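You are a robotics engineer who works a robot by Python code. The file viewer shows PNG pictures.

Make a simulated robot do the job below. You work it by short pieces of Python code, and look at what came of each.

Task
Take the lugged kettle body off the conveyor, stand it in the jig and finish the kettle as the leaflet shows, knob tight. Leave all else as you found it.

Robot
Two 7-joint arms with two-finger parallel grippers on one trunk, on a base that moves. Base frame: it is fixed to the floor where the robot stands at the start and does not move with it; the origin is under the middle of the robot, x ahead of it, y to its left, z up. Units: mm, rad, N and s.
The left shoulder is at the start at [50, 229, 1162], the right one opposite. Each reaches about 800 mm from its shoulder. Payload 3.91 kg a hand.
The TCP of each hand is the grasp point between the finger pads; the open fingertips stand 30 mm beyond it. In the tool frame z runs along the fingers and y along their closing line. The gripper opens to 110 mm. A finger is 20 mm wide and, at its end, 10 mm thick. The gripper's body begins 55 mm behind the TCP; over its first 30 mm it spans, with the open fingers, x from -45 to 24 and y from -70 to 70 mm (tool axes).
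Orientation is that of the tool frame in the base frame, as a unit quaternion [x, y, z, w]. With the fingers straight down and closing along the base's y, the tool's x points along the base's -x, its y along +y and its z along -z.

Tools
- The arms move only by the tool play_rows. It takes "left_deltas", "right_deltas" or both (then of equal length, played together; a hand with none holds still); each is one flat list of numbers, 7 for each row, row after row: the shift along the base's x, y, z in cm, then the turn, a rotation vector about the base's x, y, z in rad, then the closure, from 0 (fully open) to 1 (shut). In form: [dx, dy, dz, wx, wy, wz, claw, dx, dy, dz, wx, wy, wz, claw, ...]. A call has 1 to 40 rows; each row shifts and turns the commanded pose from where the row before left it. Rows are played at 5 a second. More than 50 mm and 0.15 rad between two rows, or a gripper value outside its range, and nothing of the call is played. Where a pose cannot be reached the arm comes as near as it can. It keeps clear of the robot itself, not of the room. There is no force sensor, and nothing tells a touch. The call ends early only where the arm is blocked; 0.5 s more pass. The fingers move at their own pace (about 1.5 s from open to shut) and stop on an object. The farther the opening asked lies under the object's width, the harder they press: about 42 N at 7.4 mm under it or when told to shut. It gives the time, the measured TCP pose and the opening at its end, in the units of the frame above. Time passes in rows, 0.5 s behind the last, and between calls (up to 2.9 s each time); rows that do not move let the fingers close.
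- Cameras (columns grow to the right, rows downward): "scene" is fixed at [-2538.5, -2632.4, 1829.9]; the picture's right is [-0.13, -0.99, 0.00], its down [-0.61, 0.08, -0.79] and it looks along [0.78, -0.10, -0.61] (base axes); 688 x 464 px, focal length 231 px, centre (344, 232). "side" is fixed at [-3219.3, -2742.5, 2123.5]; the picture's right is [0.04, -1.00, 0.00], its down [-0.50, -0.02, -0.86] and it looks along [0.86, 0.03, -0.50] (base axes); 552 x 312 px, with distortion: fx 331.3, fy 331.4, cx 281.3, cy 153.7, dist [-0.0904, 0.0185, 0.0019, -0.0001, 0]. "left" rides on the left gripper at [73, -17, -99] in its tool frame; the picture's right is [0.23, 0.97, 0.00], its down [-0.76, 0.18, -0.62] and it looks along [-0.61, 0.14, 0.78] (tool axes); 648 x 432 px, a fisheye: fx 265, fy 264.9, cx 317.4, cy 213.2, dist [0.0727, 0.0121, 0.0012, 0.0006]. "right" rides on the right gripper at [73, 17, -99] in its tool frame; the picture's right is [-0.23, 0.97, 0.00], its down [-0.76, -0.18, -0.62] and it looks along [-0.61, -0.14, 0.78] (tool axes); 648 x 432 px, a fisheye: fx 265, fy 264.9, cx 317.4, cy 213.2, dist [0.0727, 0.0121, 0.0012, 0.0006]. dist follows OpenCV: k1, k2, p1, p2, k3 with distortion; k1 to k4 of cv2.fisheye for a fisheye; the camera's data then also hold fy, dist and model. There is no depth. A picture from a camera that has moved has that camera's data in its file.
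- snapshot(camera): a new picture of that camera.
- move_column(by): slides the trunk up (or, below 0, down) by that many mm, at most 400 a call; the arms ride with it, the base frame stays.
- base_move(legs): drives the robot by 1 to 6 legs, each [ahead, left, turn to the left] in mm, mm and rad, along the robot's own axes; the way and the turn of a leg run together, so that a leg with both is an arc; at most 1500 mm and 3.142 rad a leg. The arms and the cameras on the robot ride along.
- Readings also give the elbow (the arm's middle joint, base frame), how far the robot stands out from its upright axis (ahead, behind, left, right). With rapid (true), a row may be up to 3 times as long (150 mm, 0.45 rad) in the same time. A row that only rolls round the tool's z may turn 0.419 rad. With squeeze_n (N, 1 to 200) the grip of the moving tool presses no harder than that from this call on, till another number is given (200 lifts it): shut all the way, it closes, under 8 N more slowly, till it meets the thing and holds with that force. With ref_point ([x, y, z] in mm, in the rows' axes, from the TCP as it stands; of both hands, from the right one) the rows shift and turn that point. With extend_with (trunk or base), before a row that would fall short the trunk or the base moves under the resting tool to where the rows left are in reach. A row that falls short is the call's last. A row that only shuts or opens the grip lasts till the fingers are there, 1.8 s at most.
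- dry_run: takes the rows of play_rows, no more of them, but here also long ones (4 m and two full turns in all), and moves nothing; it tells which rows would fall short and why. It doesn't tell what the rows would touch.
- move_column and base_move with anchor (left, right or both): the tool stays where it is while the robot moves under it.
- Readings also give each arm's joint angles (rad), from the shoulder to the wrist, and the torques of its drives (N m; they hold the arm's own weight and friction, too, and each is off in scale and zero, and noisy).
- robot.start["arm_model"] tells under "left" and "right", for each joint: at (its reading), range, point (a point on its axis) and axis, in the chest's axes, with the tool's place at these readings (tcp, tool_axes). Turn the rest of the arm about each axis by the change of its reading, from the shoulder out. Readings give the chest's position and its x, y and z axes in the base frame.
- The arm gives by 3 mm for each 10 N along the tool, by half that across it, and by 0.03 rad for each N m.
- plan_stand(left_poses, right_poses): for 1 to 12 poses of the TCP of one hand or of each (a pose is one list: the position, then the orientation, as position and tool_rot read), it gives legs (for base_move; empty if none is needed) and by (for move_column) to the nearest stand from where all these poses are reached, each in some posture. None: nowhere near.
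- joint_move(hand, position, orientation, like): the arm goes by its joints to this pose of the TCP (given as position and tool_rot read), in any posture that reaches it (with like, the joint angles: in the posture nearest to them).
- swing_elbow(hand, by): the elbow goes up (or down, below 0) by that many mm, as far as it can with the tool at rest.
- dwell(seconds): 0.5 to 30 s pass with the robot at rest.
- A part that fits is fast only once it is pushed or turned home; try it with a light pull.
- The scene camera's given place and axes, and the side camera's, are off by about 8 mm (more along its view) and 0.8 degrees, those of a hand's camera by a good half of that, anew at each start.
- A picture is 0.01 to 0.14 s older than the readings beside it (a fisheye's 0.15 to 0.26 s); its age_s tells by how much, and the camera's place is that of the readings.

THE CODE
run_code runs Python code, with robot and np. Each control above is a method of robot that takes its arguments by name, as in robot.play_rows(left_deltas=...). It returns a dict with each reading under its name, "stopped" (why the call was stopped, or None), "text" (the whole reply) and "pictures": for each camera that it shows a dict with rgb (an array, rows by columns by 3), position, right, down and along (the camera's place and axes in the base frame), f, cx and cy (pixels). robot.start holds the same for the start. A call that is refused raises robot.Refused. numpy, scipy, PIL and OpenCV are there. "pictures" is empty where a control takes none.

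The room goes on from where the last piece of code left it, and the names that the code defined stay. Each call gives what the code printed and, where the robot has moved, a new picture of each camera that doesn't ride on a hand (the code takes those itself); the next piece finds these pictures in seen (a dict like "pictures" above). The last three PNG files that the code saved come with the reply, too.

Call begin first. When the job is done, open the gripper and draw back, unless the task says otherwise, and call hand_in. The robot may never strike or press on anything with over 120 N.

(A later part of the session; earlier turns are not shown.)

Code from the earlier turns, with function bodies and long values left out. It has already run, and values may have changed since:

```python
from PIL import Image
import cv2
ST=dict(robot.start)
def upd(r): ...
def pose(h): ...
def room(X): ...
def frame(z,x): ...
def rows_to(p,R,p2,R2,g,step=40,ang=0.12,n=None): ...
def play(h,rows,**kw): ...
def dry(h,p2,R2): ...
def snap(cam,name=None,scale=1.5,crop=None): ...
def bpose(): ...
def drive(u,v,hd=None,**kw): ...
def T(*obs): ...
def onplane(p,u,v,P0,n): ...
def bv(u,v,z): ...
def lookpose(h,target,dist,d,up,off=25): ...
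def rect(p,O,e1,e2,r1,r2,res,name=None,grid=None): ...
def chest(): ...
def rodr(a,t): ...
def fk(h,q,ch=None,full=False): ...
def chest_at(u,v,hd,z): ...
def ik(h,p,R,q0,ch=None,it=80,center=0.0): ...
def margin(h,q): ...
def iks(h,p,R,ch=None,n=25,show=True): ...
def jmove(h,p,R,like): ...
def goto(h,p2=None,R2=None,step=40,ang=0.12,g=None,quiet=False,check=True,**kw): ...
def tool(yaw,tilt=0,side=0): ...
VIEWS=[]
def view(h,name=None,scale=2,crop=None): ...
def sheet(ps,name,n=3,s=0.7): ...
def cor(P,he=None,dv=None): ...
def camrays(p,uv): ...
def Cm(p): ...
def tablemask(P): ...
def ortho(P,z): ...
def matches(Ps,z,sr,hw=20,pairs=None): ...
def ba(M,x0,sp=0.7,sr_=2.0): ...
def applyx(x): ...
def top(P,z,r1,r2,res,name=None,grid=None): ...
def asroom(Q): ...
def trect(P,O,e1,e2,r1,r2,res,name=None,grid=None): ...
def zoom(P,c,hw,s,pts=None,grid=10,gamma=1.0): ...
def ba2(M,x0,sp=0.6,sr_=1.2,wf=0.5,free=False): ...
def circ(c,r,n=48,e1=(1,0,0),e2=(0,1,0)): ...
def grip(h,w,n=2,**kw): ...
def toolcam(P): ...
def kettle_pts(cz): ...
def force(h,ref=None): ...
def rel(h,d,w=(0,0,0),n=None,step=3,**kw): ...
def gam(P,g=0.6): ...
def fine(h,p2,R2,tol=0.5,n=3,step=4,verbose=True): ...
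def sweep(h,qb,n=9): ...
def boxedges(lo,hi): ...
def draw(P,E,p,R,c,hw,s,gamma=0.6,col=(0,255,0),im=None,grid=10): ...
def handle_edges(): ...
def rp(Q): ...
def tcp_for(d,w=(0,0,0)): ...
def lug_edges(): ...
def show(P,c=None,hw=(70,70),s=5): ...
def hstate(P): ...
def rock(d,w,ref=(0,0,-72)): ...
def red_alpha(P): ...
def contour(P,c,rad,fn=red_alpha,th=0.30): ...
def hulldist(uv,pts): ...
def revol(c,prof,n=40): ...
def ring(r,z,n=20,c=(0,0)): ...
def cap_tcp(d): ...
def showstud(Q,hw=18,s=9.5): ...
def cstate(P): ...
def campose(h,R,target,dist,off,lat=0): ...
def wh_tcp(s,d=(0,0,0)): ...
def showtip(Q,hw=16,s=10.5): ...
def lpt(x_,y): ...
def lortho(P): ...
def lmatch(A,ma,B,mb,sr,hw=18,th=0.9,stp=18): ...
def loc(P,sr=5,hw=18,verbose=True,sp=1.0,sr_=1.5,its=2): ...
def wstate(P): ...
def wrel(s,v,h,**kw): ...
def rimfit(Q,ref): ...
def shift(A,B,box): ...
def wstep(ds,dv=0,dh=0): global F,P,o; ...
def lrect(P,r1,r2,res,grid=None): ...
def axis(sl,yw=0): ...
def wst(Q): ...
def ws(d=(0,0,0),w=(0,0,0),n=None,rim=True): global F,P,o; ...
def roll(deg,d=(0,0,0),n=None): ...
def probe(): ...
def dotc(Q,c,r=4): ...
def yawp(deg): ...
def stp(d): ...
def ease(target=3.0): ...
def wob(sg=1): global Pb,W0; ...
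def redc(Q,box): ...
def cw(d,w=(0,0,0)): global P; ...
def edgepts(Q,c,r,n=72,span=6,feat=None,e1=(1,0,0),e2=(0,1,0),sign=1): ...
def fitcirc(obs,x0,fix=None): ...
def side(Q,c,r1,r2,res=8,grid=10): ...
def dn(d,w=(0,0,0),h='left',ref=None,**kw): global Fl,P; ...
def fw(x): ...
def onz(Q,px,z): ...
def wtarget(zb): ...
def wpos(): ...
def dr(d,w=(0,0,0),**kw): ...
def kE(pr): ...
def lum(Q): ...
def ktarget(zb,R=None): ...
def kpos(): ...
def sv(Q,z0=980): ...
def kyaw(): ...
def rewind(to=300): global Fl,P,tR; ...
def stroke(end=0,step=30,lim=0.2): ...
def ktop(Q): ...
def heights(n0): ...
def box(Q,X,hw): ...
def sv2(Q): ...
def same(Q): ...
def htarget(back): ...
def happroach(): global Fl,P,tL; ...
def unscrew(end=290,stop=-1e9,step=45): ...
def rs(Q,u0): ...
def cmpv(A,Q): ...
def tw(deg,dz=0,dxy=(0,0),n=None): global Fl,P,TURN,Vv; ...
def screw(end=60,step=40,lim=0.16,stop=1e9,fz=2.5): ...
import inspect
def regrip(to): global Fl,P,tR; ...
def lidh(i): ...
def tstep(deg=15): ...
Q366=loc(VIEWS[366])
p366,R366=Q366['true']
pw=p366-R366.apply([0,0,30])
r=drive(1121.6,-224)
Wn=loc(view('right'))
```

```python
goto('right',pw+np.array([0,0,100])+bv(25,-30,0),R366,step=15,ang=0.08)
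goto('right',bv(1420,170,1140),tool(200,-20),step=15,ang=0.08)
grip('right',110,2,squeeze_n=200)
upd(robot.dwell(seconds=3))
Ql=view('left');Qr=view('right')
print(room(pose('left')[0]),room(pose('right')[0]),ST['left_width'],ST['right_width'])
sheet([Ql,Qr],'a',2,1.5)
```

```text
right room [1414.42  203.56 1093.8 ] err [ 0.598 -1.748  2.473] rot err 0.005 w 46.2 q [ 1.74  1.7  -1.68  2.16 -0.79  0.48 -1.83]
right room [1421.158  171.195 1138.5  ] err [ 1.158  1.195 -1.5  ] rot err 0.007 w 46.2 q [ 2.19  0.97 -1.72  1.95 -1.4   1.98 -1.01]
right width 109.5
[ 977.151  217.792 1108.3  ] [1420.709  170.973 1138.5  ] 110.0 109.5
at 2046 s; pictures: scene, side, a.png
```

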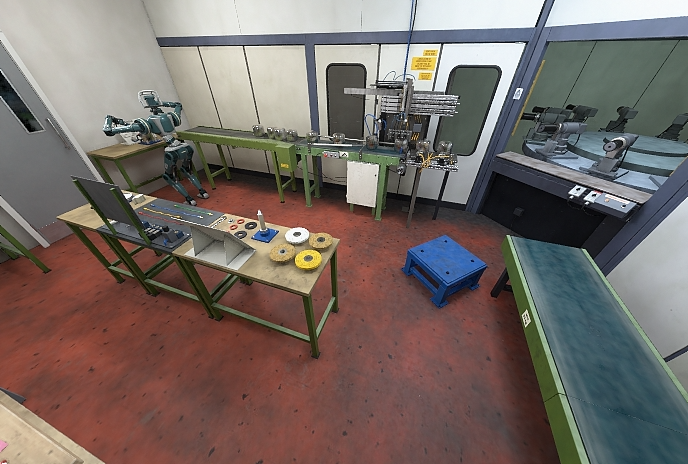

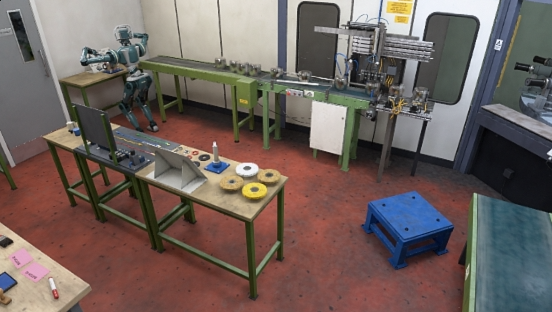

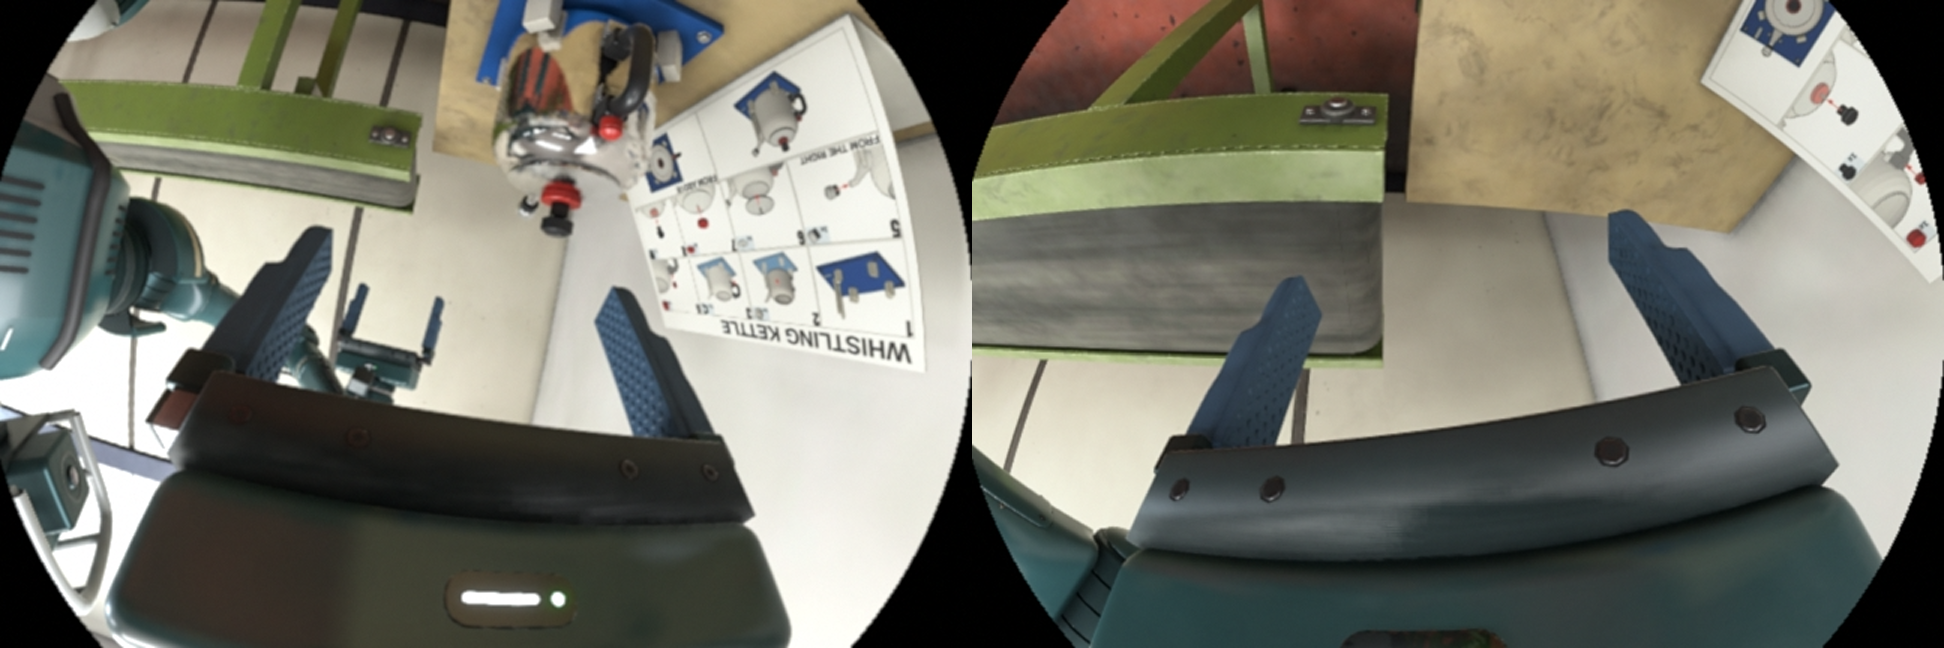

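```python
A=robot.start['pictures']['scene']['rgb'];B=seen['scene']['rgb']
f=lambda X:cv2.resize(X[70:240,70:480],None,fx=4,fy=4,interpolation=cv2.INTER_CUBIC)
Image.fromarray(np.vstack([f(A),f(B)])).save('a.png')
d=np.abs(cv2.GaussianBlur(A.astype(np.float32),(0,0),1)-cv2.GaussianBlur(B.astype(np.float32),(0,0),1)).max(2)
Image.fromarray(cv2.resize(np.clip(d*4,0,255).astype(np.uint8),None,fx=2,fy=2)).save('b.png')
```

```text
at 2046 s; pictures: a.png, b.png
```

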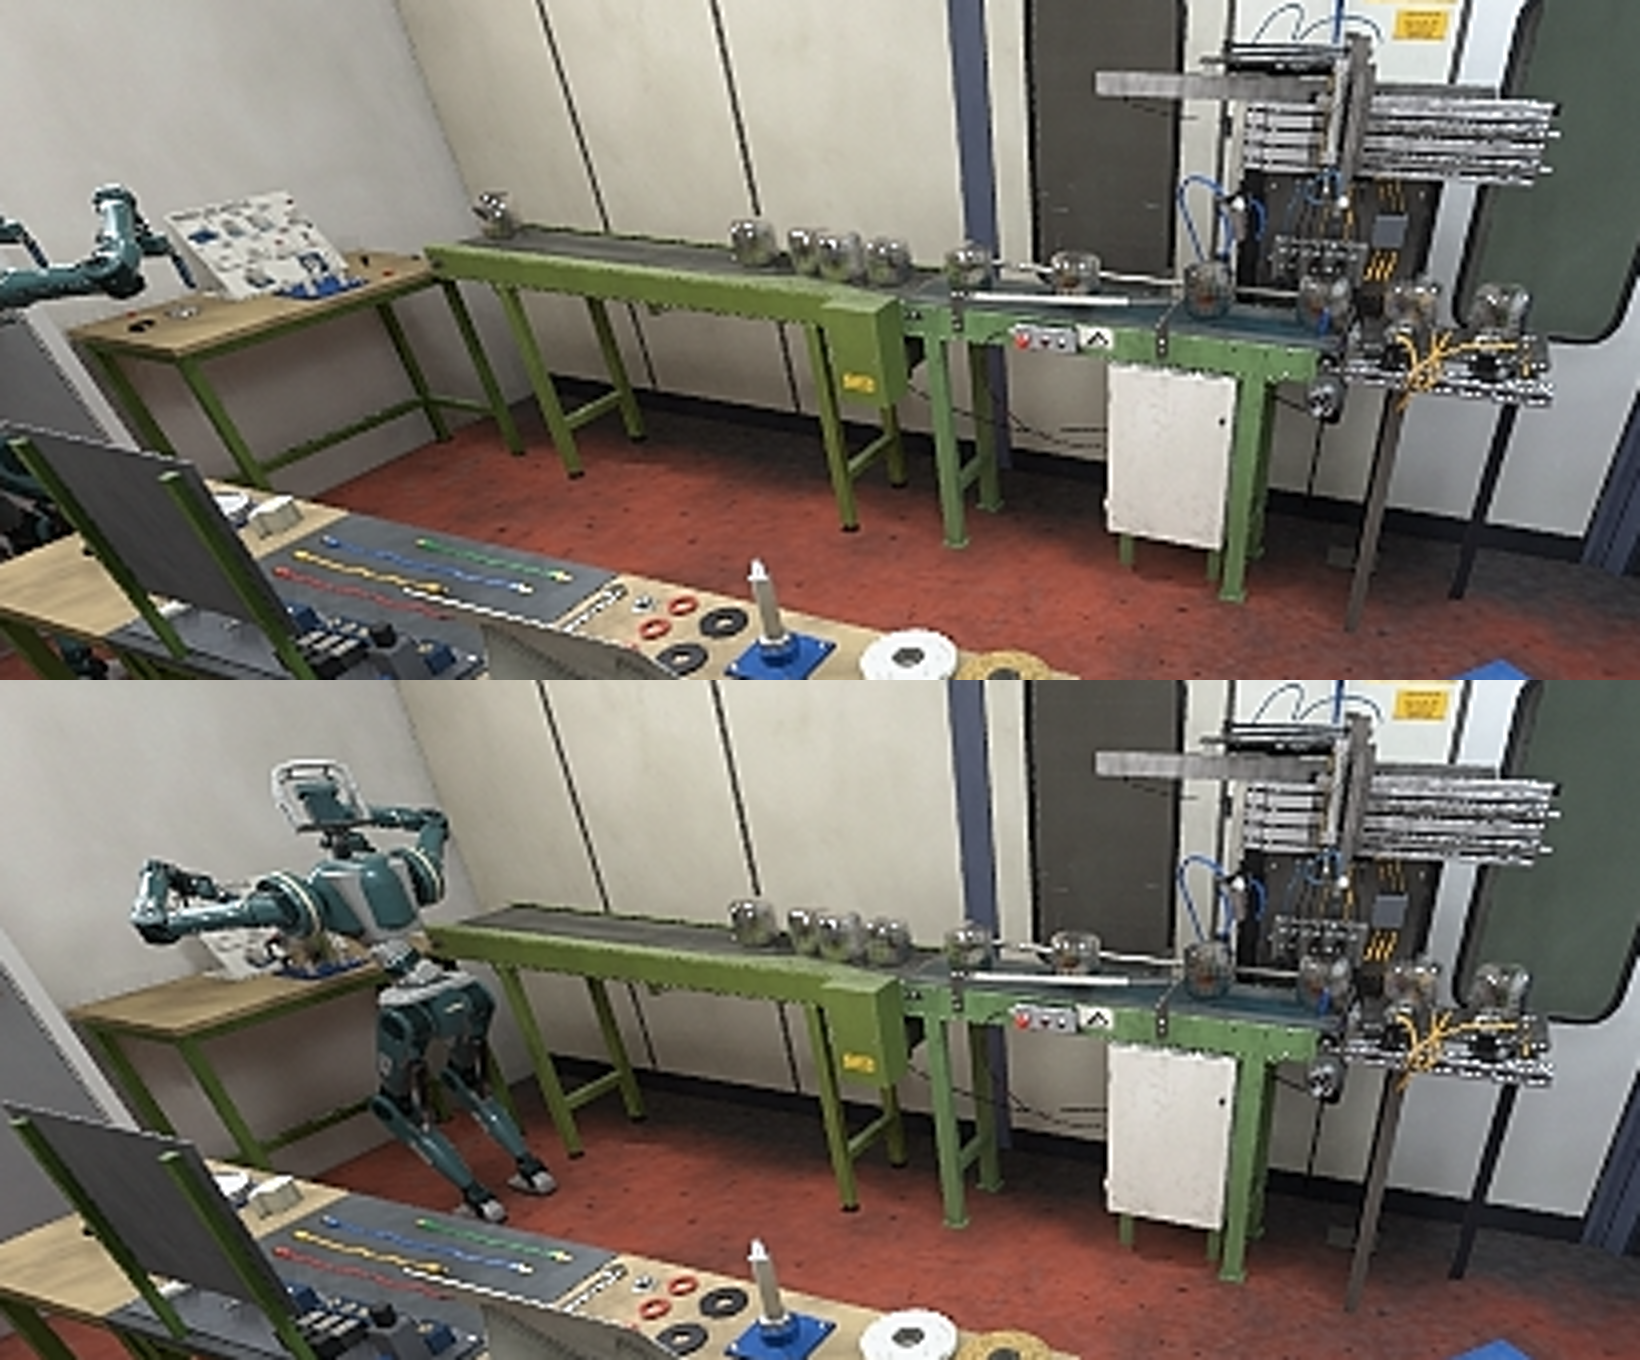

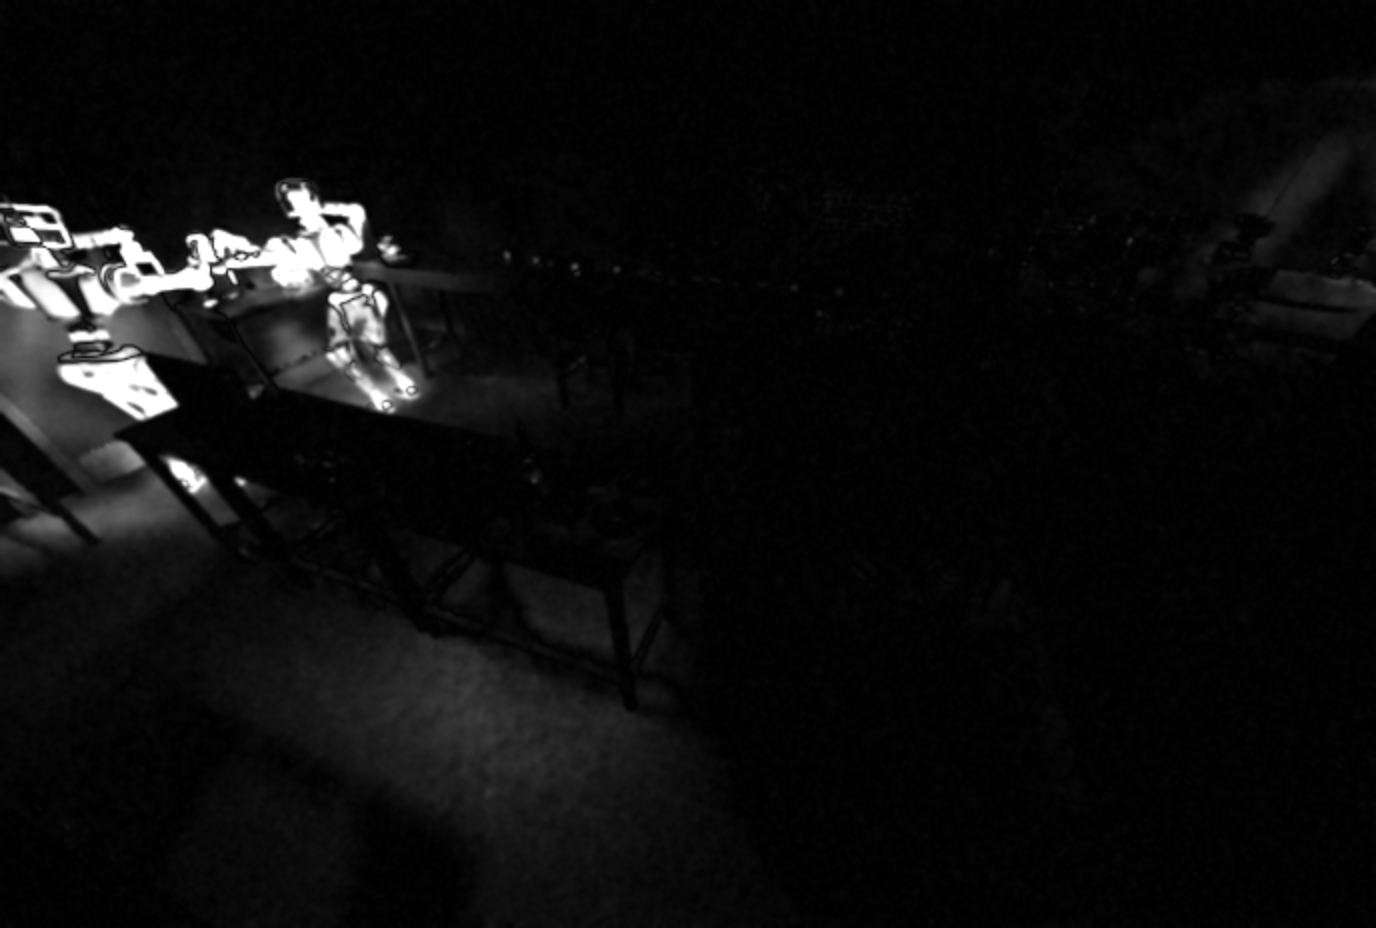

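Request:
hand_in()

```text
Handed in.
```

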